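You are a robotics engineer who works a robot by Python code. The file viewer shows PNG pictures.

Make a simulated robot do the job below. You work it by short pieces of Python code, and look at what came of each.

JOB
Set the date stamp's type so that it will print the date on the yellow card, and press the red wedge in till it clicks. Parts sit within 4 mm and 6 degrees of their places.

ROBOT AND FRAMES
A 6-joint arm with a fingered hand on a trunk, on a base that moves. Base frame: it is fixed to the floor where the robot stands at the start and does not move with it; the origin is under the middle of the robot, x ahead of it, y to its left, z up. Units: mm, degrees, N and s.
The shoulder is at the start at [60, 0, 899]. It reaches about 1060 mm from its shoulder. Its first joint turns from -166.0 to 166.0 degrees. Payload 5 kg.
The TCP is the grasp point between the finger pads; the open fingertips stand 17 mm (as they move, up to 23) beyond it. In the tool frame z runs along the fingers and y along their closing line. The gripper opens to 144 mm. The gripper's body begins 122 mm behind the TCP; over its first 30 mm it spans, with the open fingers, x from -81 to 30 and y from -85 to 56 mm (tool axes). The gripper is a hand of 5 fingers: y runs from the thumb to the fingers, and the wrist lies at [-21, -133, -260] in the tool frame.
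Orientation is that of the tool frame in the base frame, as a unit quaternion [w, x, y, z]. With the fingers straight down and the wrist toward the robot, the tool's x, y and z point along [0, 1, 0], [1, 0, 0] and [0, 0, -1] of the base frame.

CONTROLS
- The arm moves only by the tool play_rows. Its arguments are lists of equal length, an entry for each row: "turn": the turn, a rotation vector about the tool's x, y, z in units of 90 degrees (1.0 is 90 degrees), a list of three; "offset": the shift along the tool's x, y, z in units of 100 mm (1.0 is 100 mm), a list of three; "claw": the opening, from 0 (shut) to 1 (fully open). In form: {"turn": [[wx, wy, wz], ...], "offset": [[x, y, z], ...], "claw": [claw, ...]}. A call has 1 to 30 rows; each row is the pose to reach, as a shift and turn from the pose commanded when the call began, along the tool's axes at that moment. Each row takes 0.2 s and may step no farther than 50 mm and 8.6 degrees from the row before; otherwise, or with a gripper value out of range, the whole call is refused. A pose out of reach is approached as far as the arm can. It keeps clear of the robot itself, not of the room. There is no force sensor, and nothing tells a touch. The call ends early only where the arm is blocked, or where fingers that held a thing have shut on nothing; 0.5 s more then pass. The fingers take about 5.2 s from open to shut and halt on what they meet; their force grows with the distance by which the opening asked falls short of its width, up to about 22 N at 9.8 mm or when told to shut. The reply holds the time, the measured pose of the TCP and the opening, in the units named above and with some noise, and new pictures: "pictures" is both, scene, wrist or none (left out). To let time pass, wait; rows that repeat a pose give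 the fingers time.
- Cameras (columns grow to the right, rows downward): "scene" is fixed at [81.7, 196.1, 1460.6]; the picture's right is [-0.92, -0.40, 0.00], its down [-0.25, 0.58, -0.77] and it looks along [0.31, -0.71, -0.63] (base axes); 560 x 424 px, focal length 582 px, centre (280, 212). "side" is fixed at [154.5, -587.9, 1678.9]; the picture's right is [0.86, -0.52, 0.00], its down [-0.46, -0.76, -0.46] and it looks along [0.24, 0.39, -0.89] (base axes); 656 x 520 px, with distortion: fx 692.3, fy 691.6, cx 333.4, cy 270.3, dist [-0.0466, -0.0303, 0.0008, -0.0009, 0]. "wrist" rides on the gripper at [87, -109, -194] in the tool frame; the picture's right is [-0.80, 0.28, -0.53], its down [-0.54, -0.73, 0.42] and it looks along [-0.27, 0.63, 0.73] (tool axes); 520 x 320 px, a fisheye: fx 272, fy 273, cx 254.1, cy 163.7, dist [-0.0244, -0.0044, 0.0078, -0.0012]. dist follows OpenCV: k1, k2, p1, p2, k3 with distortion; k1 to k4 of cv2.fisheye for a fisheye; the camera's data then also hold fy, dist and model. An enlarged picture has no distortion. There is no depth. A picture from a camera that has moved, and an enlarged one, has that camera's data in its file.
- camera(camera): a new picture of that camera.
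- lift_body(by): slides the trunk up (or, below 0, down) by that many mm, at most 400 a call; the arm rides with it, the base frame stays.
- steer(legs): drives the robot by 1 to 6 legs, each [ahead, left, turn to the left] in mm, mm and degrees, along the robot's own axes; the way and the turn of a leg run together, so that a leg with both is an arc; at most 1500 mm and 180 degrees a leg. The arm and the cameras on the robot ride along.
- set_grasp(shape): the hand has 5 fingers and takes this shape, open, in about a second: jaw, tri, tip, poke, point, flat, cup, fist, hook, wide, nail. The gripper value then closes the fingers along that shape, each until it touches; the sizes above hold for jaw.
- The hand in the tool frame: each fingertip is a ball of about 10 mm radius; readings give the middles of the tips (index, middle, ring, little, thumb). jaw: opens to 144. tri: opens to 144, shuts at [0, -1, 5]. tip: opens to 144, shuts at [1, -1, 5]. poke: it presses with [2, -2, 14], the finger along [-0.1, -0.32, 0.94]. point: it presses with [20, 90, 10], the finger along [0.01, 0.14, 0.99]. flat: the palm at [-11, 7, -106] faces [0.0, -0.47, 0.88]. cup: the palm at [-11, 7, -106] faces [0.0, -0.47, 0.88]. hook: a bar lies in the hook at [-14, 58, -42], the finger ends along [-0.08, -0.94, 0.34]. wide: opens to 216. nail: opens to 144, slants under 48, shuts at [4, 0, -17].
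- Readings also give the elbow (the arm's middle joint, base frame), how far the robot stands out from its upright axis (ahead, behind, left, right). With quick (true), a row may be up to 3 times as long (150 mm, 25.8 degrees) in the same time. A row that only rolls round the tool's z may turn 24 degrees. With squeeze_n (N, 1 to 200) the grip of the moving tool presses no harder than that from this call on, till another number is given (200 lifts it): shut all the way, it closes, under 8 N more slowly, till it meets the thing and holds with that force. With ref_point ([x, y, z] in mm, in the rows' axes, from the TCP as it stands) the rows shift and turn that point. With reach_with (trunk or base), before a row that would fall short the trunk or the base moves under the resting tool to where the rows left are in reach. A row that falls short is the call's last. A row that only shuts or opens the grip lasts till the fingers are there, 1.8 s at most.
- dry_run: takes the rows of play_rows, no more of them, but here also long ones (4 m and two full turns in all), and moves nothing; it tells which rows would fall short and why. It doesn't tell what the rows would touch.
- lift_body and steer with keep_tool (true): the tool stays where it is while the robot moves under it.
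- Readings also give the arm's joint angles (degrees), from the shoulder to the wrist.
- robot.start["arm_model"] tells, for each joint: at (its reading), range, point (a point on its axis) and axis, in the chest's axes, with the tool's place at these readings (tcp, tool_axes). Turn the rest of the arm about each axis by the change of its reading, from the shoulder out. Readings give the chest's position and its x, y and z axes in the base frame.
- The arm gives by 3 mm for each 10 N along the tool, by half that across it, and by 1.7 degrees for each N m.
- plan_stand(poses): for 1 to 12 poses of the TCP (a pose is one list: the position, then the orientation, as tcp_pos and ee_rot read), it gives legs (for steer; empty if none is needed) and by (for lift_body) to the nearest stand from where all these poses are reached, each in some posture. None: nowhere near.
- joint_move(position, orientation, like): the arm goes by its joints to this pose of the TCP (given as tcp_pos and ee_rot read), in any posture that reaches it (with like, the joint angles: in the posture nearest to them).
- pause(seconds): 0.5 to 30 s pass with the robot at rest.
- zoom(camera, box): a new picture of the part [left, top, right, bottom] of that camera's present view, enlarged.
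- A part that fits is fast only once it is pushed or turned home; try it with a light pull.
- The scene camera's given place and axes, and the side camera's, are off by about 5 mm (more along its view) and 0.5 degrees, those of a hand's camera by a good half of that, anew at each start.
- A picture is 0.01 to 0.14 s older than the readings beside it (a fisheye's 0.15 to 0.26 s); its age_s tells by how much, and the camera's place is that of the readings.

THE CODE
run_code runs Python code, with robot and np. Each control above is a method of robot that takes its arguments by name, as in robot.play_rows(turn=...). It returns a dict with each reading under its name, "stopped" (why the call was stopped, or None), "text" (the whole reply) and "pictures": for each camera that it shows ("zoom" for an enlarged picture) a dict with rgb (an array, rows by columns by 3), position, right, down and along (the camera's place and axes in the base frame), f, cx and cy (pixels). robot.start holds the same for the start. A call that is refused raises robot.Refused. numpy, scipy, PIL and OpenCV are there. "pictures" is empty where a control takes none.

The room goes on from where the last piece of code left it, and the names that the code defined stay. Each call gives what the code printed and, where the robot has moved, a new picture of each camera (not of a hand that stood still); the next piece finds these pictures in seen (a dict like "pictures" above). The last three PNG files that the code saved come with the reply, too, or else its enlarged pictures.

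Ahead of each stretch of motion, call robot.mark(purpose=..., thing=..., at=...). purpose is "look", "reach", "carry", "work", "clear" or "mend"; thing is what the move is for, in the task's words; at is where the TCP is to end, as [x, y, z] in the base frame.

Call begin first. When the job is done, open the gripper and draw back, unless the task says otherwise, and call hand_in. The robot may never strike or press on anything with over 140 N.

Request:
begin()

```text
The code runs in /workdir/runs/start0.
t: 0.0
tcp_pos: [101.3, -429.9, 1094.4]
ee_rot: [0.0, 0.707, 0.707, 0.0]
gripper_width: 143.8
shape: jaw
fingertips: [[9.1, 80.2, 5.3], [-15.7, 82.2, 6.2], [-38.4, 83.0, -1.0], [-61.4, 79.8, -26.0], [0.0, -83.1, 3.5]]
joint angles: [101.4, 3.6, 0.0, 77.0, -10.6, 131.6, -141.5]
elbow: [47.8, -62.3, 1251.4]
trunk travel left (down, up): [-308.0, 282.0]
robot x, y, heading: [-1.8, -1.5, 0.1]
stands out: [319.0, 319.0, 319.0, 519.0]
chest position: [0.1, -0.5, 898.4]
chest axes: [[1.0, 0.0, 0.0005], [0.0, 1.0, 0.0007], [-0.0005, -0.0007, 1.0]]
at 0 s; pictures: scene, wrist, side
```

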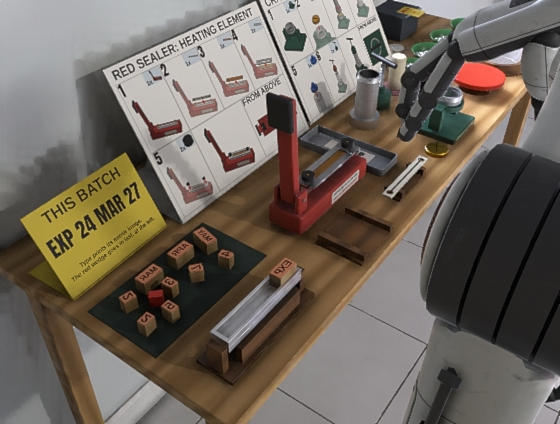

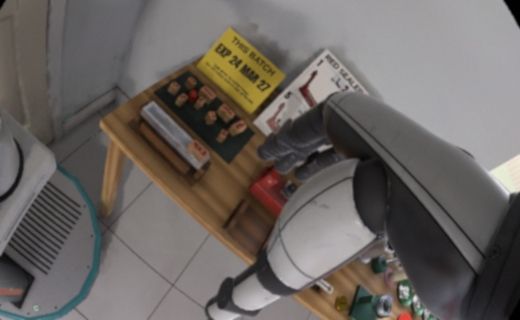

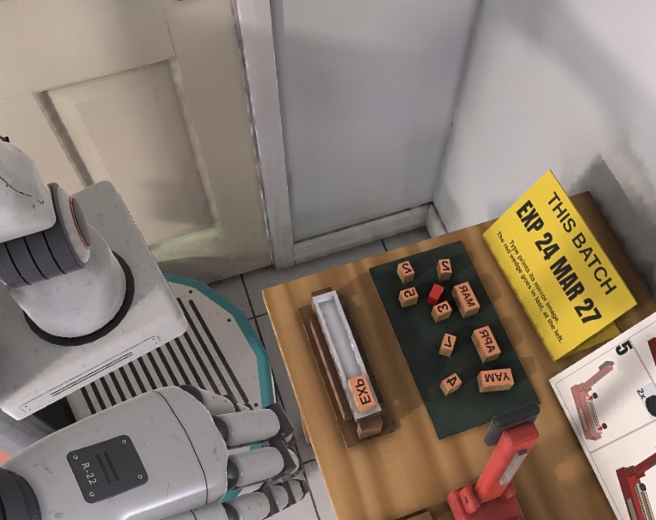

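```python
from PIL import Image
import json
print({k:v for k,v in robot.start.items() if k not in('pictures','text')})
for k,p in robot.start['pictures'].items():
    print(k,{a:b for a,b in p.items() if a!='rgb'})
def zm(cam,box,name=None):
    r=robot.zoom(camera=cam,box=box)
    p=r['pictures']['zoom']
    if name: Image.fromarray(p['rgb']).save(name+'.png')
    return p
z1=zm('side',[290,230,540,460],'z1')
z2=zm('scene',[80,210,320,390],'z2')
z3=zm('side',[480,160,650,370],'z3')
for p in(z1,z2,z3): print(p['rgb'].shape,{a:b for a,b in p.items() if a!='rgb'})
```

```text
{'stopped': None, 't': 0.0, 'tcp_pos': [101.3, -429.9, 1094.4], 'ee_rot': [0.0, 0.707, 0.707, 0.0], 'gripper_width': 143.8, 'shape': 'jaw', 'fingertips': [[9.1, 80.2, 5.3], [-15.7, 82.2, 6.2], [-38.4, 83.0, -1.0], [-61.4, 79.8, -26.0], [0.0, -83.1, 3.5]], 'joint angles': [101.4, 3.6, 0.0, 77.0, -10.6, 131.6, -141.5], 'elbow': [47.8, -62.3, 1251.4], 'trunk travel left (down, up)': [-308.0, 282.0], 'robot x, y, heading': [-1.8, -1.5, 0.1], 'stands out': [319.0, 319.0, 319.0, 519.0], 'chest position': [0.1, -0.5, 898.4], 'chest axes': [[1.0, 0.0, 0.0005], [0.0, 1.0, 0.0007], [-0.0005, -0.0007, 1.0]], 'arm_model': {'at': [101.44, 3.64, 0.0, 76.99, -10.56, 131.61, -141.51], 'range': [[-164.0, 164.0], [-84.0, 118.0], [0.0, 0.0], [2.0, 147.0], [-164.0, 164.0], [-164.0, 164.0], [-172.0, 172.0]], 'point': [[60.4, 0.5, -171.4], [60.4, 0.7, 0.2], [59.2, -5.9, 106.1], [48.4, -59.4, 350.8], [24.0, -180.1, 410.9], [-30.5, -449.8, 456.5], [11.6, -449.9, 400.6]], 'axis': [[-0.0005, -0.0007, -1.0], [0.9801, -0.1983, -0.0003], [0.0, 0.0, 0.0], [0.9801, -0.1983, -0.0003], [-0.1956, -0.967, 0.1636], [0.7313, -0.6779, -0.0751], [0.6014, -0.0006, -0.799]], 'slides': [False, False, False, False, False, False, False], 'tcp':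 [102.6, -428.7, 196.2], 'tool_axes': [[0.0, 1.0, -0.0007], [1.0, 0.0, -0.0006], [-0.0006, -0.0007, -1.0]]}}
scene {'position': array([  81.7,  196.1, 1460.6]), 'right': array([-0.9173, -0.3983,  0.    ]), 'down': array([-0.2526,  0.5817, -0.7732]), 'along': array([ 0.3079, -0.7092, -0.6342]), 'f': 582.5, 'cx': 280.0, 'cy': 212.0, 'age_s': 0.087}
wrist {'position': array([  -8.4, -344.8, 1286.9]), 'right': array([ 0.2851, -0.7968,  0.5327]), 'down': array([-0.7245, -0.5431, -0.4244]), 'along': array([ 0.6275, -0.265 , -0.7322]), 'f': 272.0, 'cx': 254.1, 'cy': 163.7, 'fy': 273.0, 'dist': array([-0.0244, -0.0044,  0.0078, -0.0012]), 'model': 'fisheye', 'age_s': 0.187}
side {'position': array([ 154.5, -587.9, 1678.9]), 'right': array([ 0.8567, -0.5159,  0.    ]), 'down': array([-0.4582, -0.7609, -0.4595]), 'along': array([ 0.237 ,  0.3937, -0.8882]), 'f': 692.3, 'cx': 333.4, 'cy': 270.3, 'fy': 691.6, 'dist': array([-0.0466, -0.0303,  0.0008, -0.0009,  0.    ]), 'model': 'radial', 'age_s': 0.091}
(521, 656, 3) {'position': array([ 154.5, -587.9, 1678.9]), 'right': array([ 0.8567, -0.5159,  0.    ]), 'down': array([-0.4582, -0.7609, -0.4595]), 'along': array([ 0.237 ,  0.3937, -0.8882]), 'f': 1554.2, 'cx': 142.6, 'cy': 91.0, 'age_s': 0.091}
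(424, 560, 3) {'position': array([  81.7,  196.1, 1460.6]), 'right': array([-0.9173, -0.3983,  0.    ]), 'down': array([-0.2526,  0.5817, -0.7732]), 'along': array([ 0.3079, -0.7092, -0.6342]), 'f': 1359.1, 'cx': 466.7, 'cy': 6.7, 'age_s': 0.087}
(521, 656, 3) {'position': array([ 154.5, -587.9, 1678.9]), 'right': array([ 0.8567, -0.5159,  0.    ]), 'down': array([-0.4582, -0.7609, -0.4595]), 'along': array([ 0.237 ,  0.3937, -0.8882]), 'f': 1692.1, 'cx': -204.9, 'cy': 274.0, 'age_s': 0.091}
at 0 s; pictures: z1.png, z2.png, z3.png
```

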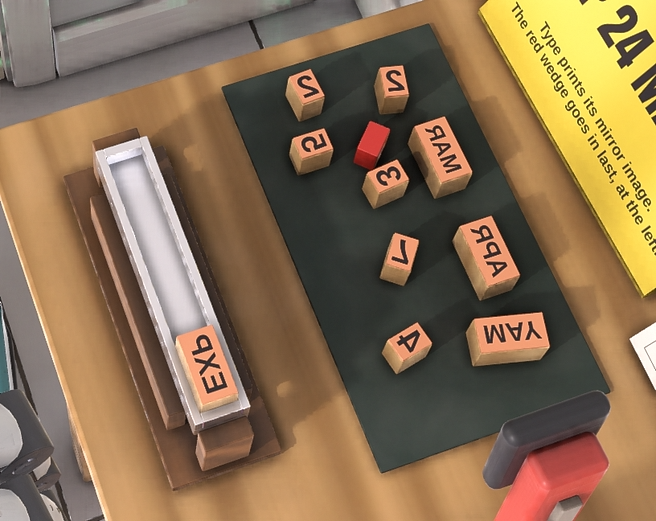

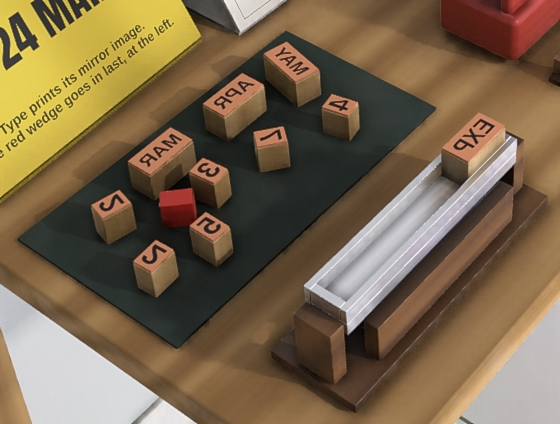

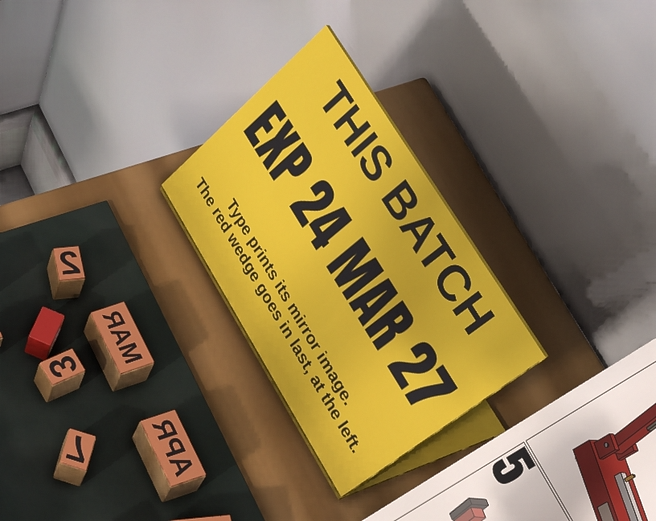

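```python
a1=zm('side',[385,250,495,337],'a1')
a2=zm('side',[420,318,530,405],'a2')
a3=zm('scene',[105,255,200,345],'a3')
```

```text
at 0 s; pictures: a1.png, a2.png, a3.png
```

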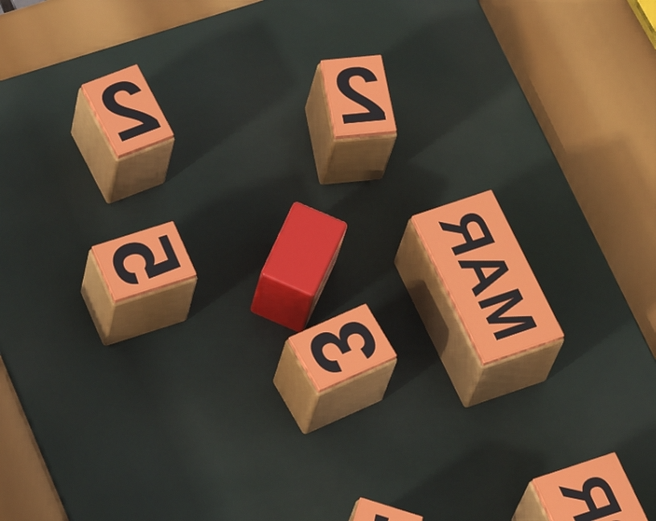

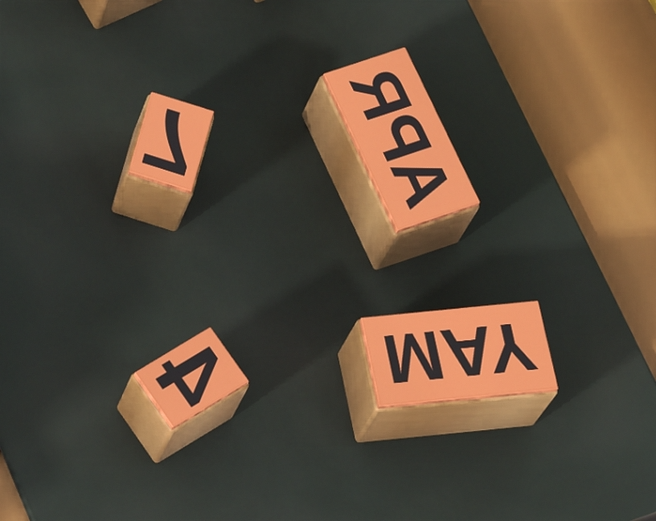

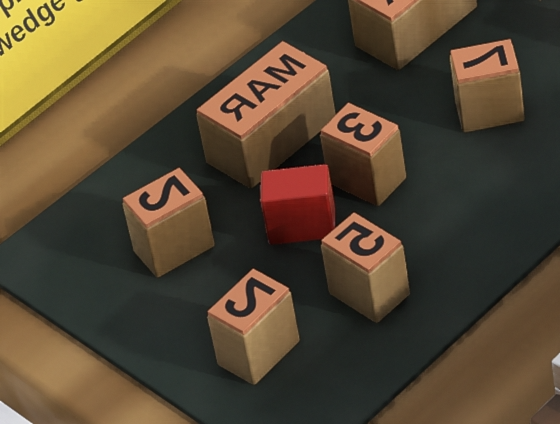

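```python
b1=zm('side',[285,278,395,365],'b1')
b2=zm('side',[305,360,415,447],'b2')
b3=zm('scene',[160,215,253,286],'b3')
```

```text
at 0 s; pictures: b1.png, b2.png, b3.png
```

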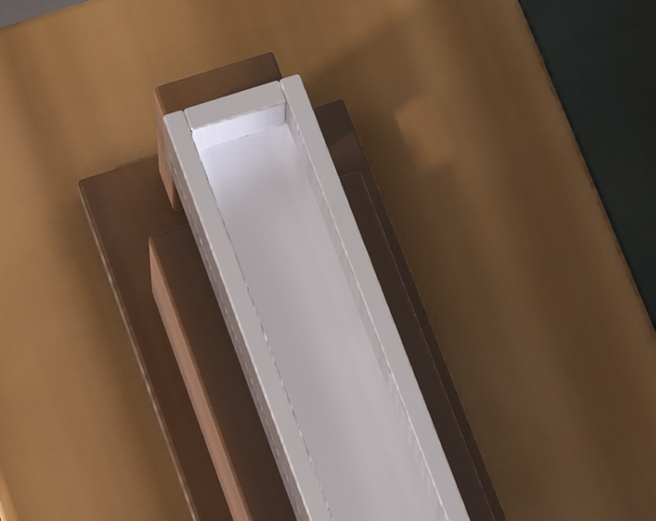

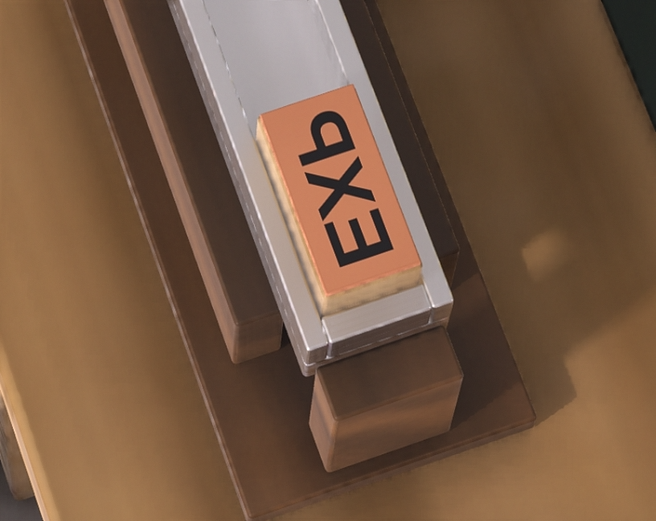

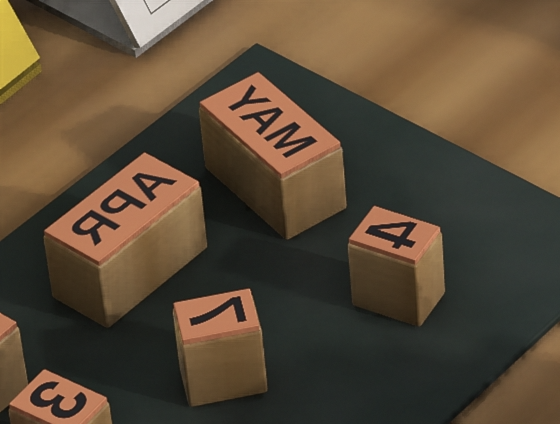

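```python
c1=zm('scene',[190,305,283,376],'c1')
c2=zm('scene',[235,250,328,321],'c2')
c3=zm('wrist',[130,65,260,185],'c3')
```

```text
at 0 s; pictures: c1.png, c2.png, c3.png
```

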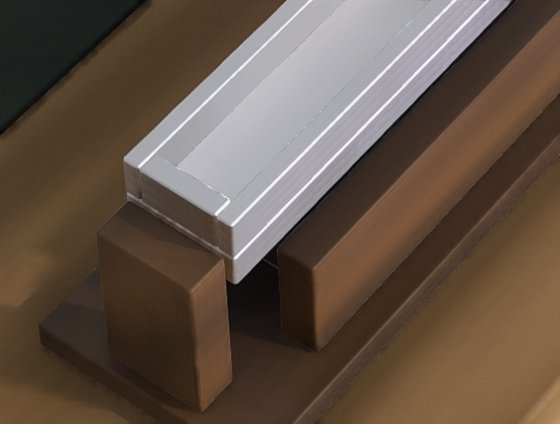

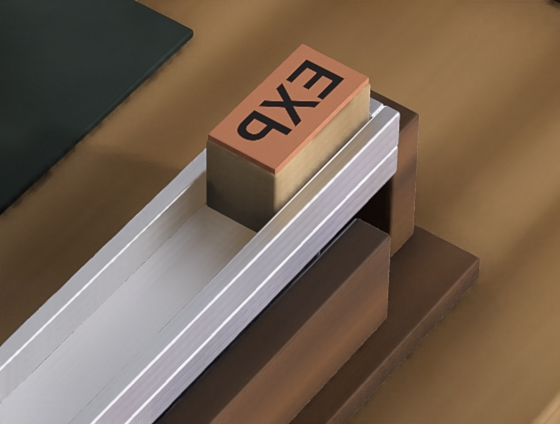

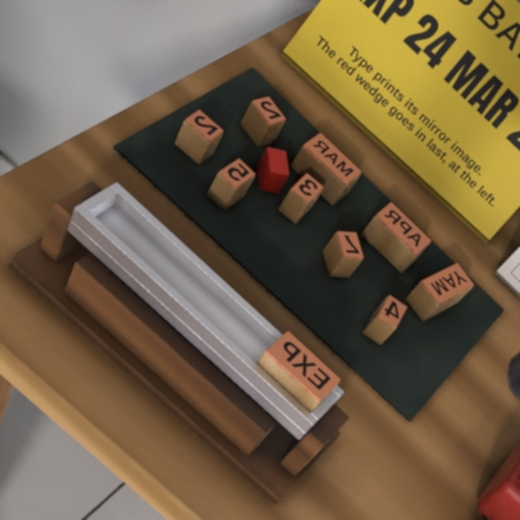

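```python
def ray(p,u,v):
    d=p['right']*(u-p['cx'])/p['f']+p['down']*(v-p['cy'])/p.get('fy',p['f'])+p['along']
    return np.array(p['position'],float),d/np.linalg.norm(d)
def tri(*obs):
    A=np.zeros((3,3));b=np.zeros(3);rs=[]
    for p,u,v in obs:
        o,d=ray(p,u,v);M=np.eye(3)-np.outer(d,d);A+=M;b+=M@o;rs.append((o,M))
    X=np.linalg.solve(A,b)
    return X,[round(float(np.linalg.norm(M@(X-o))),1) for o,M in rs]
np.set_printoptions(precision=2,suppress=True,linewidth=160)
for n,p in dict(a1=a1,a2=a2,a3=a3,b1=b1,b2=b2,b3=b3,c1=c1,c2=c2,c3=c3).items(): print(n,p['f'],p['cx'],p['cy'],p['along'])
pts={
'2a_1':[(a1,79,88),(a3,244,331)],
'2a_2':[(a1,137,65),(a3,208,311)],
'2a_3':[(a1,174,136),(a3,254,268)],
'2a_4':[(a1,117,157),(a3,290,289)],
'2b_1':[(a1,321,60),(a3,148,226)],
'2b_2':[(a1,381,55),(a3,122,199)],
'2b_3':[(a1,397,131),(a3,179,168)],
'2b_4':[(a1,335,136),(a3,203,194)],
'MAR1':[(a1,411,217),(a3,241,139)],
'MAR2':[(a1,492,190),(a3,196,109)],
'MAR3':[(a1,564,337),(a3,283,41)],
'MAR4':[(a1,482,364),(a3,328,67)],
'EXP1':[(b2,261,115),(c2,275,170)],
'EXP2':[(b2,353,85),(c2,207,137)],
'EXP3':[(b2,421,263),(c2,303,44)],
'EXP4':[(b2,328,295),(c2,370,78)],
'H1':[(b1,164,116),(c1,232,224)],
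'H2':[(b1,299,75),(c1,124,158)],
'H4':[(b2,305,352),(c2,399,112)],
'mat1':[(z1,222,87),(z2,177,347)],
'mat2':[(z1,430,24),(z2,18,240)],
'mat4':[(z1,381,472),(z2,436,106)],
'4_1':[(a2,132,375),(b3,441,228)],
'4_2':[(a2,210,327),(b3,417,262)],
}
for k,o in pts.items():
    print(k,*tri(*o))
```

```text
a1 4106.8 -306.3 122.3 [ 0.24  0.39 -0.89]
a2 4081.3 -511.1 -280.3 [ 0.24  0.39 -0.89]
a3 2744.1 880.7 -202.6 [ 0.31 -0.71 -0.63]
b1 4123.0 288.3 -45.0 [ 0.24  0.39 -0.89]
b2 4116.0 168.8 -534.4 [ 0.24  0.39 -0.89]
b3 3478.4 718.9 -17.9 [ 0.31 -0.71 -0.63]
c1 3478.4 539.8 -555.4 [ 0.31 -0.71 -0.63]
c2 3478.4 271.0 -226.9 [ 0.31 -0.71 -0.63]
c3 955.1 497.9 416.7 [ 0.63 -0.27 -0.73]
2a_1 [ 480.46 -233.61  790.96] [3.3, 3.3]
2a_2 [ 495.69 -235.81  791.07] [2.9, 2.9]
2a_3 [ 492.57 -256.63  790.73] [2.9, 2.9]
2a_4 [ 477.61 -254.13  790.32] [2.8, 2.8]
2b_1 [ 534.65 -258.03  790.66] [2.2, 2.2]
2b_2 [ 548.62 -264.29  790.71] [2.7, 2.7]
2b_3 [ 539.8  -283.41  790.4 ] [2.7, 2.7]
2b_4 [ 525.95 -276.83  790.52] [2.6, 2.6]
MAR1 [ 529.57 -303.78  788.92] [2.5, 2.5]
MAR2 [ 550.16 -308.34  790.36] [2.7, 2.7]
MAR3 [ 542.01 -348.57  789.48] [2.6, 2.6]
MAR4 [ 521.14 -344.19  789.19] [2.5, 2.5]
EXP1 [ 318.25 -357.94  838.27] [2.8, 2.8]
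EXP2 [ 338.68 -362.19  837.61] [2.8, 2.8]
EXP3 [ 329.92 -402.55  837.7 ] [2.6, 2.6]
EXP4 [ 309.6  -398.26  837.33] [2.5, 2.5]
H1 [ 339.25 -230.29  827.21] [3.1, 3.1]
H2 [ 370.87 -237.2   827.02] [2.9, 2.9]
H4 [ 302.29 -402.88  823.49] [3.4, 3.4]
mat1 [ 448.28 -206.21  764.74] [3.1, 3.1]
mat2 [ 594.57 -237.98  763.61] [2.3, 2.3]
mat4 [ 392.54 -469.84  760.99] [3.1, 3.1]
4_1 [ 428.54 -413.78  800.12] [1.4, 1.4]
4_2 [ 445.53 -412.94  786.23] [7.5, 7.5]
at 0 s; pictures: none, as the robot has not moved
```

```python
import cv2
def proj(p,X):
    X=np.asarray(X,float);d=X-p['position']
    z=d@p['along'];return np.stack([p['cx']+p['f']*(d@p['right'])/z,p['cy']+p.get('fy',p['f'])*(d@p['down'])/z],-1)
def topview(p,z,x0,x1,y0,y1,s=4,grid=20):
    xs=np.arange(x1,x0,-1/s);ys=np.arange(y1,y0,-1/s)
    Y,X=np.meshgrid(ys,xs)
    uv=proj(p,np.stack([X,Y,np.full_like(X,z)],-1)).astype(np.float32)
    im=cv2.remap(p['rgb'],uv[...,0],uv[...,1],cv2.INTER_CUBIC)
    if grid:
        ov=im.copy()
        for x in range(int(np.ceil(x0/grid)*grid),int(x1),grid):
            r=int((x1-x)*s);cv2.line(ov,(0,r),(im.shape[1],r),(0,255,255),1);cv2.putText(im,str(x),(0,r-2),0,0.4,(0,255,255),1);cv2.putText(ov,str(x),(0,r-2),0,0.4,(0,255,255),1)
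        for y in range(int(np.ceil(y0/grid)*grid),int(y1),grid):
            c=int((y1-y)*s);cv2.line(ov,(c,0),(c,im.shape[0]),(0,255,255),1);cv2.putText(im,str(y),(c+2,12),0,0.4,(0,255,255),1);cv2.putText(ov,str(y),(c+2,12),0,0.4,(0,255,255),1)
        im=cv2.addWeighted(im,0.75,ov,0.25,0)
    return im
Image.fromarray(topview(z1,790,380,610,-510,-190)).save('t1.png')
Image.fromarray(topview(z1,826,270,420,-440,-200)).save('t2.png')
h1=zm('scene',[380,0,560,150],'h1')
```

```text
at 0 s; pictures: t1.png, t2.png, h1.png
```

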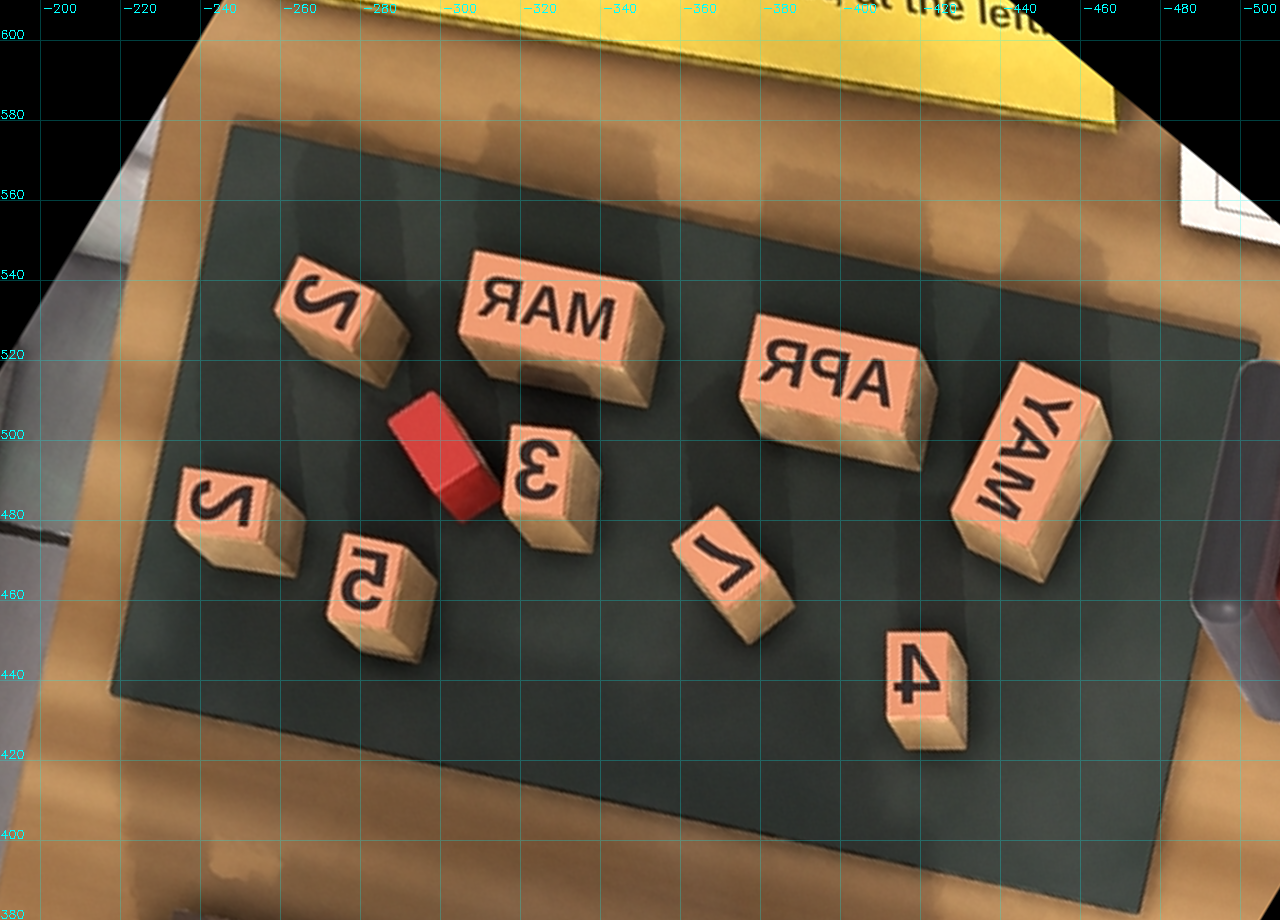

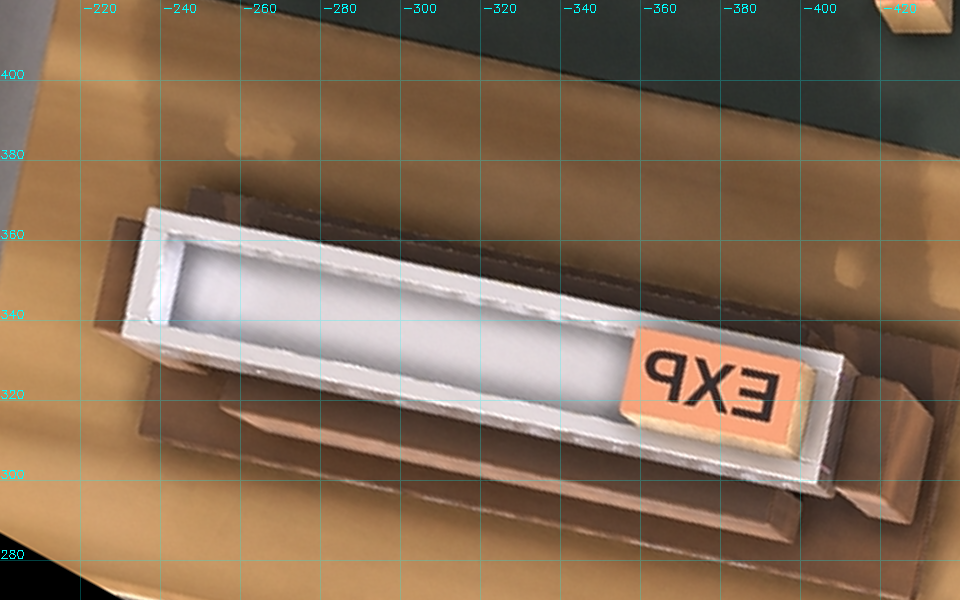

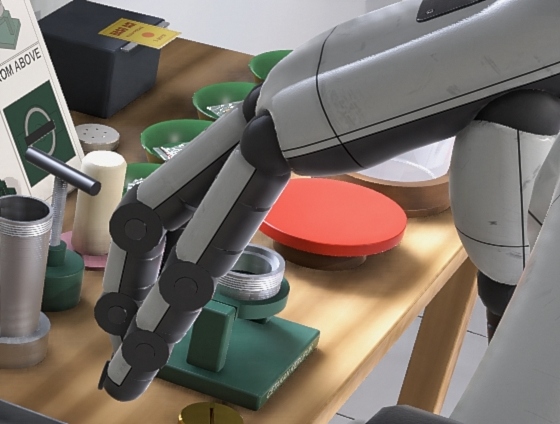

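```python
w1=zm('side',[415,278,459,313],'w1')
w2=zm('scene',[135,282,177,314],'w2')
w3=zm('side',[302,283,352,323],'w3')
```

```text
at 0 s; pictures: w1.png, w2.png, w3.png
```

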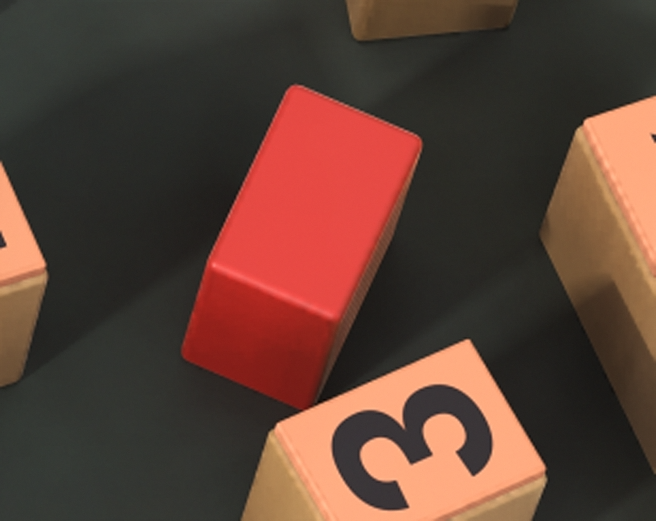

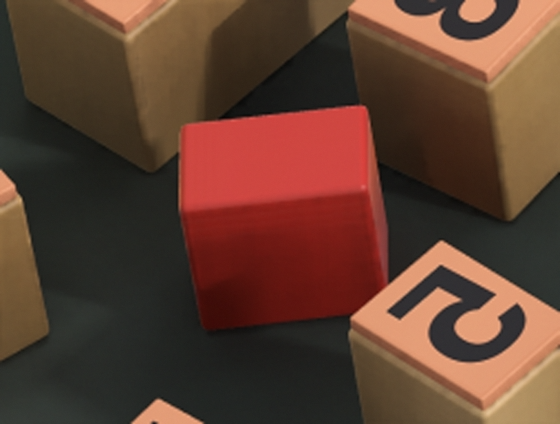

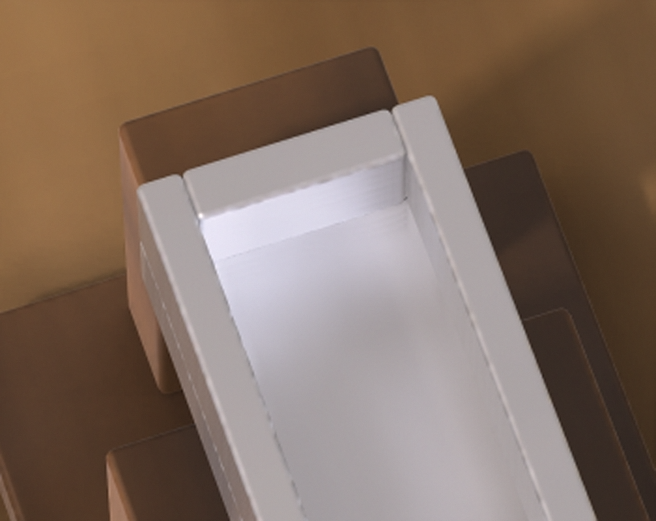

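```python
from scipy.optimize import least_squares
from scipy.spatial.transform import Rotation as Rot
def Rq(q): return Rot.from_quat([q[1],q[2],q[3],q[0]]).as_matrix()
def camname(p):
    if np.linalg.norm(p['position']-np.array([81.7,196.1,1460.6]))<30: return 'scene'
    if np.linalg.norm(p['position']-np.array([154.5,-587.9,1678.9]))<30: return 'side'
    return 'wrist'
def corr(p,e):
    # e: 3 shifts (mm) and 3 turns (deg) in the camera's own axes
    M=np.stack([p['right'],p['down'],p['along']],1)
    U,_,Vt=np.linalg.svd(M);M=U@Vt
    M2=M@Rot.from_rotvec(np.radians(e[3:])).as_matrix()
    q=dict(p);q['position']=p['position']+M@e[:3];q['right'],q['down'],q['along']=M2.T
    return q
def loc(pose,u,v,z):
    a=np.radians(pose[2]);return np.array([pose[0]+u*np.cos(a)-v*np.sin(a),pose[1]+u*np.sin(a)+v*np.cos(a),z])
P0=dict(scene=np.zeros(6),side=np.zeros(6),wrist=np.zeros(6),zm=[764.],H=[26.],D=[21.],w=[15.],W=[41.],
 wd=[20.,13.,21.],hd=[32.,178.,826.],zE=[838.],
 p2a=[486.6,-245,82],p2b=[537.3,-270.6,66],pMAR=[535.7,-326.2,-11],pEXP=[324,-380,-12],p4=[444,-419,0],p7=[472,-370,-132],
 p3=[496,-324,-7],p5=[467,-281,-10],pAPR=[520,-398,-12],pMAY=[499,-446,64],pW=[505,-296,-130],pH=[336,-321,-12],pM=[494,-354,-12],md=[150.,270.])
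# observations: picture, object, su, sv, level, u, v
OBS=[]
def add(p,o,l):
    for t in l: OBS.append((p,o)+t)
add(a1,'2a',[(1,1,1,79,88),(1,-1,1,137,65),(-1,-1,1,174,136),(-1,1,1,117,157),(-1,1,0,108,204),(-1,-1,0,165,182)])
add(a3,'2a',[(1,1,1,244,331),(1,-1,1,208,311),(-1,-1,1,254,268),(-1,1,1,290,289),(1,1,0,254,386)])
add(a1,'2b',[(1,1,1,321,60),(1,-1,1,381,55),(-1,-1,1,397,131),(-1,1,1,335,136),(-1,1,0,320,185),(-1,-1,0,382,179)])
add(a3,'2b',[(1,1,1,148,226),(1,-1,1,122,199),(-1,-1,1,179,168),(-1,1,1,203,194),(1,1,0,158,279)])
add(a1,'MAR',[(-1,1,1,411,217),(1,1,1,492,190),(1,-1,1,564,337),(-1,-1,1,482,364),(-1,-1,0,465,409)])
add(a3,'MAR',[(-1,1,1,241,139),(1,1,1,196,109),(1,-1,1,283,41),(-1,-1,1,328,67),(-1,1,0,251,189)])
add(b2,'EXP',[(-1,1,1,261,115),(1,1,1,353,85),(1,-1,1,421,263),(-1,-1,1,328,295)])
add(c2,'EXP',[(-1,1,1,275,170),(1,1,1,207,137),(1,-1,1,303,44),(-1,-1,1,370,78)])
add(a2,'4',[(-1,1,1,132,375),(1,1,1,210,327),(1,-1,1,249,380),(-1,-1,1,172,428),(-1,-1,0,157,464),(-1,1,0,117,409)])
add(b3,'4',[(1,-1,1,374,205),(-1,-1,1,441,227),(-1,1,1,416,261),(1,1,1,348,239),(-1,1,0,420,327)])
add(a2,'7',[(-1,-1,1,151,92),(-1,1,1,214,111),(1,1,1,193,192),(1,-1,1,128,173),(1,1,0,177,232),(1,-1,0,111,211)])
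add(b3,'7',[(-1,1,1,173,302),(1,1,1,251,289),(1,-1,1,261,328),(-1,-1,1,182,341),(-1,-1,0,190,407),(1,-1,0,268,393)])
add(a2,'APR',[(-1,1,1,323,74),(1,1,1,405,47),(1,-1,1,480,203),(-1,-1,1,395,231)])
add(b3,'APR',[(1,-1,1,146,152),(-1,-1,1,200,182),(-1,1,1,100,262),(1,1,1,44,230)])
add(a2,'MAY',[(1,1,1,361,318),(1,-1,1,538,301),(-1,-1,1,557,389),(-1,1,1,378,407)][:0])
add(w1,'W',[(-1,-1,1,290,82),(-1,1,1,425,137),(1,1,1,338,321),(1,-1,1,207,264),(1,-1,0,180,358)])
add(w2,'W',[(-1,1,1,180,124),(1,1,1,368,104),(1,-1,1,366,187),(-1,-1,1,180,211),(-1,-1,0,202,333)])
add(w3,'H',[(-1,1,1,137,185),(1,1,1,434,94)])
add(c1,'H',[(-1,1,1,232,224),(1,1,1,123,158)])
add(b2,'H',[(-1,-1,1,305,352),(1,-1,1,454,302)])
add(c2,'H',[(-1,-1,1,400,112)])
add(z1,'M',[(-1,1,0,222,87),(1,1,0,430,24),(-1,-1,0,381,472)])
add(z2,'M',[(-1,1,0,177,347),(1,1,0,18,240),(-1,-1,0,436,106),(1,-1,0,287,31)])
add(c3,'M',[(-1,1,0,114,147),(1,1,0,252,67),(1,-1,0,504,311),(-1,-1,0,410,420)])
add(c3,'H',[(-1,1,1,72,209),(1,1,1,117,182)])
add(c3,'EXP',[(-1,1,1,266,352),(1,1,1,290,331),(1,-1,1,341,378),(-1,-1,1,320,400)])
def corner(P,o,su,sv,l):
    if o=='M': return loc(P['pM'],su*P['md'][0]/2,sv*P['md'][1]/2,P['zm'][0])
    if o=='H': return loc(P['pH'],su*P['hd'][0]/2,sv*P['hd'][1]/2,P['hd'][2])
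    if o=='W': return loc(P['pW'],su*P['wd'][0]/2,sv*P['wd'][1]/2,P['zm'][0]+l*P['wd'][2])
    w=P['W'][0] if o in('EXP','MAR','APR','MAY') else P['w'][0]
    z=P['zE'][0] if o=='EXP' else P['zm'][0]+l*P['H'][0]
    g=0.4*(1-l)
    return loc(P['p'+o],su*(P['D'][0]/2+g),sv*(w/2+g),z)
def pack(P): return np.concatenate([np.array(P[k],float) for k in P])
def unpack(x,P):
    o={};i=0
    for k in P: n=len(P[k]);o[k]=x[i:i+n];i+=n
    return o
def res(x):
    P=unpack(x,P0);r=[];cc={}
    for p,o,su,sv,l,u,v in OBS:
        if id(p) not in cc: cc[id(p)]=corr(p,P[camname(p)])
        s=max(1.0,p['f']/4100)
        r+=list((proj(cc[id(p)],corner(P,o,su,sv,l))-[u+.5,v+.5])/s)
    for k,s in(('scene',1),('side',1),('wrist',.6)): r+=list(P[k]/(s*np.array([3,3,5,.3,.3,.3])))
    r+=list((x-pack(P0))*1e-3)
    return np.array(r)
S=least_squares(res,pack(P0));P=unpack(S.x,P0)
cov=np.linalg.inv(S.jac.T@S.jac);sd=unpack(np.sqrt(np.diag(cov)),P0)
for k in P: print(k,P[k],sd[k])
rr=S.fun[:2*len(OBS)].reshape(-1,2);print(np.sqrt((rr**2).mean()))
for ob,r in zip(OBS,rr):
    if np.abs(r).max()>2: print(camname(ob[0]),ob[1:],r)
```

```text
scene [ 0.67  0.07 -0.83  0.32  0.29 -0.67] [2.23 2.23 3.5  0.11 0.13 0.11]
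side [ 2.76  0.2   3.85 -0.05 -0.04  0.03] [2.31 2.15 3.2  0.13 0.14 0.13]
wrist [-0.27  0.1  -2.32  0.09 -0.07  0.27] [1.53 1.57 2.32 0.13 0.13 0.13]
zm [767.91] [4.52]
H [25.22] [0.23]
D [20.98] [0.16]
w [15.06] [0.13]
W [40.85] [0.28]
wd [21.66 13.64 21.4 ] [0.21 0.19 0.26]
hd [ 32.64 175.84 830.39] [0.28 1.11 4.01]
zE [843.57] [3.91]
p2a [ 483.61 -249.07   81.56] [3.5  2.1  0.41]
p2b [ 533.9  -274.53   65.03] [3.8  2.15 0.42]
pMAR [ 532.11 -329.87  -11.6 ] [3.8  2.17 0.27]
pEXP [ 321.82 -383.67  -12.08] [2.6  1.99 0.25]
p4 [ 441.47 -421.4     0.59] [3.3  2.23 0.38]
p7 [ 470.49 -372.86 -140.01] [3.45 2.15 0.38]
p3 [ 496. -324.   -7.] [1000. 1000. 1000.]
p5 [ 467. -281.  -10.] [1000. 1000. 1000.]
pAPR [ 516.29 -399.55  -12.41] [3.72 2.25 0.28]
pMAY [ 499. -446.   64.] [1000. 1000. 1000.]
pW [ 500.74 -300.08 -146.99] [3.61 2.11 0.4 ]
pH [ 334.21 -323.81  -12.14] [2.66 1.93 0.15]
pM [ 489.17 -357.2   -12.13] [3.58 2.18 0.16]
md [147.79 267.47] [1.14 1.8 ]
0.8062874111316533
scene ('2b', 1, 1, 1, 148, 226) [-2.07 -0.8 ]
scene ('MAR', -1, 1, 1, 241, 139) [ 0.25 -2.74]
scene ('EXP', 1, 1, 1, 207, 137) [ 0.11 -2.09]
scene ('7', 1, -1, 1, 261, 328) [-1.17 -2.  ]
scene ('M', 1, 1, 0, 18, 240) [ 0.07 -2.51]
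wrist ('H', -1, 1, 1, 72, 209) [ 2.13 -1.29]
at 0 s; pictures: none, as the robot has not moved
```

```python
AM=robot.start['arm_model']
q0=np.array(AM['at']);rng=np.array(AM['range'])
print(AM['tool_axes'])
chest=np.array(robot.start['chest position'])
def fk(q,full=False,chest=chest):
    R=np.eye(3);t=np.zeros(3);pts=[]
    for i in range(7):
        a=np.array(AM['axis'][i]);p=np.array(AM['point'][i])
        pts.append(R@p+t+chest)
        if np.linalg.norm(a)<.5: continue
        Ri=Rot.from_rotvec(a/np.linalg.norm(a)*np.radians(q[i]-q0[i])).as_matrix()
        t=R@(p-Ri@p)+t;R=R@Ri
    T=R@np.array(AM['tcp'])+t+chest;RR=R@np.array(AM['tool_axes']).T
    return (T,RR,np.array(pts)) if full else (T,RR)
def Rpsi(psi):
    a=np.radians(psi);return np.array([[-np.sin(a),np.cos(a),0],[np.cos(a),np.sin(a),0],[0,0,-1]]).T
idx=[0,1,3,4,5,6]
def ik(T,R,qs,chest=chest):
    def f(x):
        q=np.zeros(7);q[idx]=x;t,r=fk(q,chest=chest)
        return np.concatenate([t-T,300*Rot.from_matrix(r@R.T).as_rotvec()])
    s=least_squares(f,np.array(qs)[idx]);q=np.zeros(7);q[idx]=s.x
    return q,np.linalg.norm(s.fun)
def track(T0,p0,T1,p1,q,n=12,chest=chest):
    for s in np.linspace(0,1,n+1)[1:]:
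        q,e=ik(np.array(T0)*(1-s)+np.array(T1)*s,Rpsi(p0*(1-s)+p1*s),q,chest)
    return q,e
T0=robot.start['tcp_pos']
for name,T in (('mat',[485,-300,790]),('holder',[334,-320,840])):
    qb,e=track(T0,0,T,0,q0)
    for sg in(1,-1):
        q=qb
        for psi in range(0,200,20):
            q,e=track(T,sg*max(psi-20,0),T,sg*psi,q,3);print(name,sg*psi,q,round(e,1),fk(q,True)[2][[3,5]].round().tolist())
```

```text
[[0.0, 1.0, -0.0007], [1.0, 0.0, -0.0006], [-0.0006, -0.0007, -1.0]]
mat 0 [ 47.85   5.33   0.   118.7   34.05  44.89 -91.77] 0.0 [[109.0, -53.0, 1247.0], [352.0, -321.0, 1050.0]]
mat 20 [  50.06   11.69    0.    110.75   28.4    62.07 -113.43] 0.0 [[131.0, -84.0, 1237.0], [367.0, -366.0, 1050.0]]
mat 40 [  50.13   18.5     0.    101.55   18.8    78.6  -131.56] 0.0 [[156.0, -114.0, 1222.0], [397.0, -402.0, 1050.0]]
mat 60 [  48.58   25.11    0.     92.01    7.24   94.36 -149.06] 0.0 [[183.0, -139.0, 1202.0], [437.0, -426.0, 1050.0]]
mat 80 [  45.87   31.      0.     83.06   -5.91  109.22 -167.42] 0.0 [[211.0, -155.0, 1182.0], [483.0, -435.0, 1050.0]]
mat 100 [  42.4    35.67    0.     75.69  -20.53  122.56 -187.3 ] 0.0 [[236.0, -160.0, 1163.0], [529.0, -427.0, 1050.0]]
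mat 120 [  38.48   38.57    0.     71.    -35.66  132.89 -207.96] 0.0 [[257.0, -156.0, 1151.0], [570.0, -405.0, 1050.0]]
mat 140 [  34.38   39.23    0.     69.91  -48.65  137.65 -226.68] 0.0 [[270.0, -143.0, 1148.0], [601.0, -369.0, 1050.0]]
mat 160 [  30.33   37.54    0.     72.65  -56.77  135.   -240.47] 0.0 [[274.0, -124.0, 1155.0], [617.0, -326.0, 1050.0]]
mat 180 [  26.57   33.8     0.     78.63  -60.47  126.19 -249.52] 0.0 [[266.0, -102.0, 1171.0], [618.0, -279.0, 1050.0]]
mat 0 [ 47.85   5.33   0.   118.7   34.05  44.89 -91.77] 0.0 [[109.0, -53.0, 1247.0], [352.0, -321.0, 1050.0]]
mat -20 [ 43.28   0.39   0.   124.4   27.8   28.42 -58.65] 0.0 [[91.0, -28.0, 1252.0], [352.0, -274.0, 1050.0]]
mat -40 [ 36.82  -1.97   0.   126.98 -11.33  20.96   3.04] 0.0 [[82.0, -16.0, 1253.0], [369.0, -231.0, 1050.0]]
mat -60 [ 29.96  -1.03   0.   125.94 -48.34  32.23  53.3 ] 0.0 [[89.0, -16.0, 1253.0], [400.0, -195.0, 1050.0]]
mat -80 [ 24.44   2.91   0.   121.5  -59.85  49.98  74.14] 0.0 [[113.0, -23.0, 1250.0], [441.0, -173.0, 1050.0]]
mat -100 [ 21.19   8.78   0.   114.41 -62.81  67.65  85.15] 0.0 [[147.0, -33.0, 1242.0], [487.0, -165.0, 1050.0]]
mat -120 [ 20.24  15.49   0.   105.64 -63.12  84.2   92.53] 0.0 [[185.0, -45.0, 1229.0], [533.0, -174.0, 1050.0]]
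mat -140 [ 21.14  22.26   0.    96.14 -62.67  99.63  98.43] 0.0 [[219.0, -61.0, 1211.0], [573.0, -198.0, 1050.0]]
mat -160 [ 23.4   28.53   0.    86.82 -61.94 113.85 104.03] 0.0 [[247.0, -80.0, 1191.0], [603.0, -234.0, 1050.0]]
mat -180 [ 26.57  33.8    0.    78.63 -60.47 126.19 110.48] 0.0 [[266.0, -102.0, 1171.0], [618.0, -279.0, 1050.0]]
holder 0 [  67.71   -8.4     0.    125.83   25.14   64.74 -108.17] 0.0 [[56.0, 12.0, 1254.0], [201.0, -341.0, 1100.0]]
holder 20 [  68.07   -0.94    0.    118.18   17.99   79.79 -128.48] 0.0 [[73.0, -31.0, 1253.0], [216.0, -386.0, 1100.0]]
holder 40 [  66.35    5.97    0.    110.28    8.06   93.77 -146.63] 0.0 [[91.0, -69.0, 1246.0], [246.0, -422.0, 1100.0]]
holder 60 [  63.23   11.88    0.    102.94   -3.59  106.64 -164.44] 0.0 [[111.0, -99.0, 1237.0], [286.0, -446.0, 1100.0]]
holder 80 [  59.22   16.45    0.     96.91  -16.47  118.03 -182.72] 0.0 [[131.0, -118.0, 1227.0], [332.0, -455.0, 1100.0]]
holder 100 [  54.67   19.4     0.     92.86  -29.82  127.02 -201.26] 0.0 [[150.0, -126.0, 1219.0], [378.0, -447.0, 1100.0]]
holder 120 [  49.86   20.5     0.     91.31  -42.13  132.21 -218.74] 0.0 [[164.0, -122.0, 1216.0], [419.0, -425.0, 1100.0]]
holder 140 [  45.03   19.66    0.     92.48  -51.61  132.3  -233.36] 0.0 [[171.0, -110.0, 1219.0], [450.0, -389.0, 1100.0]]
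holder 160 [  40.43   16.95    0.     96.2   -57.65  127.34 -244.46] 0.0 [[168.0, -91.0, 1226.0], [466.0, -346.0, 1100.0]]
holder 180 [  36.33   12.59    0.    101.99  -61.08  118.6  -252.93] 0.0 [[154.0, -68.0, 1235.0], [467.0, -299.0, 1100.0]]
holder 0 [  67.71   -8.4     0.    125.83   25.14   64.74 -108.17] 0.0 [[56.0, 12.0, 1254.0], [201.0, -341.0, 1100.0]]
holder -20 [ 64.47 -15.57   0.   132.35  26.28  48.92 -82.  ] 0.0 [[36.0, 52.0, 1250.0], [201.0, -294.0, 1100.0]]
holder -40 [ 57.89 -21.     0.   136.73  12.47  35.26 -42.21] 0.0 [[13.0, 77.0, 1243.0], [218.0, -251.0, 1100.0]]
holder -60 [ 48.88 -22.89   0.   138.14 -22.37  33.6   12.48] 0.0 [[-6.0, 77.0, 1240.0], [249.0, -215.0, 1100.0]]
holder -80 [ 40.07 -20.43   0.   136.26 -48.87  46.8   51.19] 0.0 [[-6.0, 56.0, 1244.0], [290.0, -193.0, 1100.0]]
holder -100 [ 33.94 -14.65   0.   131.52 -59.71  64.    71.43] 0.0 [[18.0, 29.0, 1251.0], [336.0, -185.0, 1100.0]]
holder -120 [ 31.14  -7.37   0.   124.79 -63.31  80.14  83.68] 0.0 [[55.0, 4.0, 1254.0], [382.0, -194.0, 1100.0]]
holder -140 [ 31.11   0.04   0.   117.05 -63.85  94.56  92.46] 0.0 [[94.0, -20.0, 1252.0], [422.0, -218.0, 1100.0]]
holder -160 [ 33.06   6.84   0.   109.19 -62.98 107.43  99.8 ] 0.0 [[129.0, -44.0, 1245.0], [452.0, -254.0, 1100.0]]
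holder -180 [ 36.33  12.59   0.   101.99 -61.08 118.6  107.07] 0.0 [[154.0, -68.0, 1235.0], [467.0, -299.0, 1100.0]]
at 0 s; pictures: none, as the robot has not moved
```

```python
s1=zm('side',[470,385,570,465]);s2=zm('scene',[235,80,328,150])
Image.fromarray(np.concatenate([s1['rgb'][:424],s2['rgb']],1)).save('s.png')
sc0=corr(robot.start['pictures']['scene'],P['scene'])
print('card top',tri((corr(z3,P['side']),328,26),(sc0,21,217)),tri((corr(z3,P['side']),546,357),(sc0,125,154)))
robot.mark(purpose='reach',thing='type 2',at=[484,-249,795])
r=robot.set_grasp(shape='tip');print(r['text'])
```

```text
card top (array([ 697.65, -265.54,  902.36]), [0.6, 0.6]) (array([ 665.17, -479.4 ,  896.02]), [0.2, 0.2])
t: 0.9
tcp_pos: [101.5, -430.1, 1094.6]
ee_rot: [0.0, 0.708, 0.706, 0.001]
gripper_width: 140.0
shape: tip
fingertips: [[-0.4, 76.0, 4.5], [-13.0, -4.5, -60.0], [-35.9, -10.4, -71.1], [-51.6, -11.8, -81.8], [0.0, -83.1, 3.5]]
joint angles: [101.4, 3.7, 0.0, 77.0, -10.5, 131.6, -141.4]
elbow: [47.8, -62.3, 1251.4]
trunk travel left (down, up): [-308.0, 282.0]
robot x, y, heading: [-1.8, -1.5, 0.1]
stands out: [319.0, 319.0, 319.0, 519.0]
chest position: [-0.0, -0.4, 898.4]
chest axes: [[1.0, 0.0, 0.0005], [0.0, 1.0, 0.0007], [-0.0005, -0.0007, 1.0]]
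at 1 s; pictures: scene, wrist, side, s.png
```

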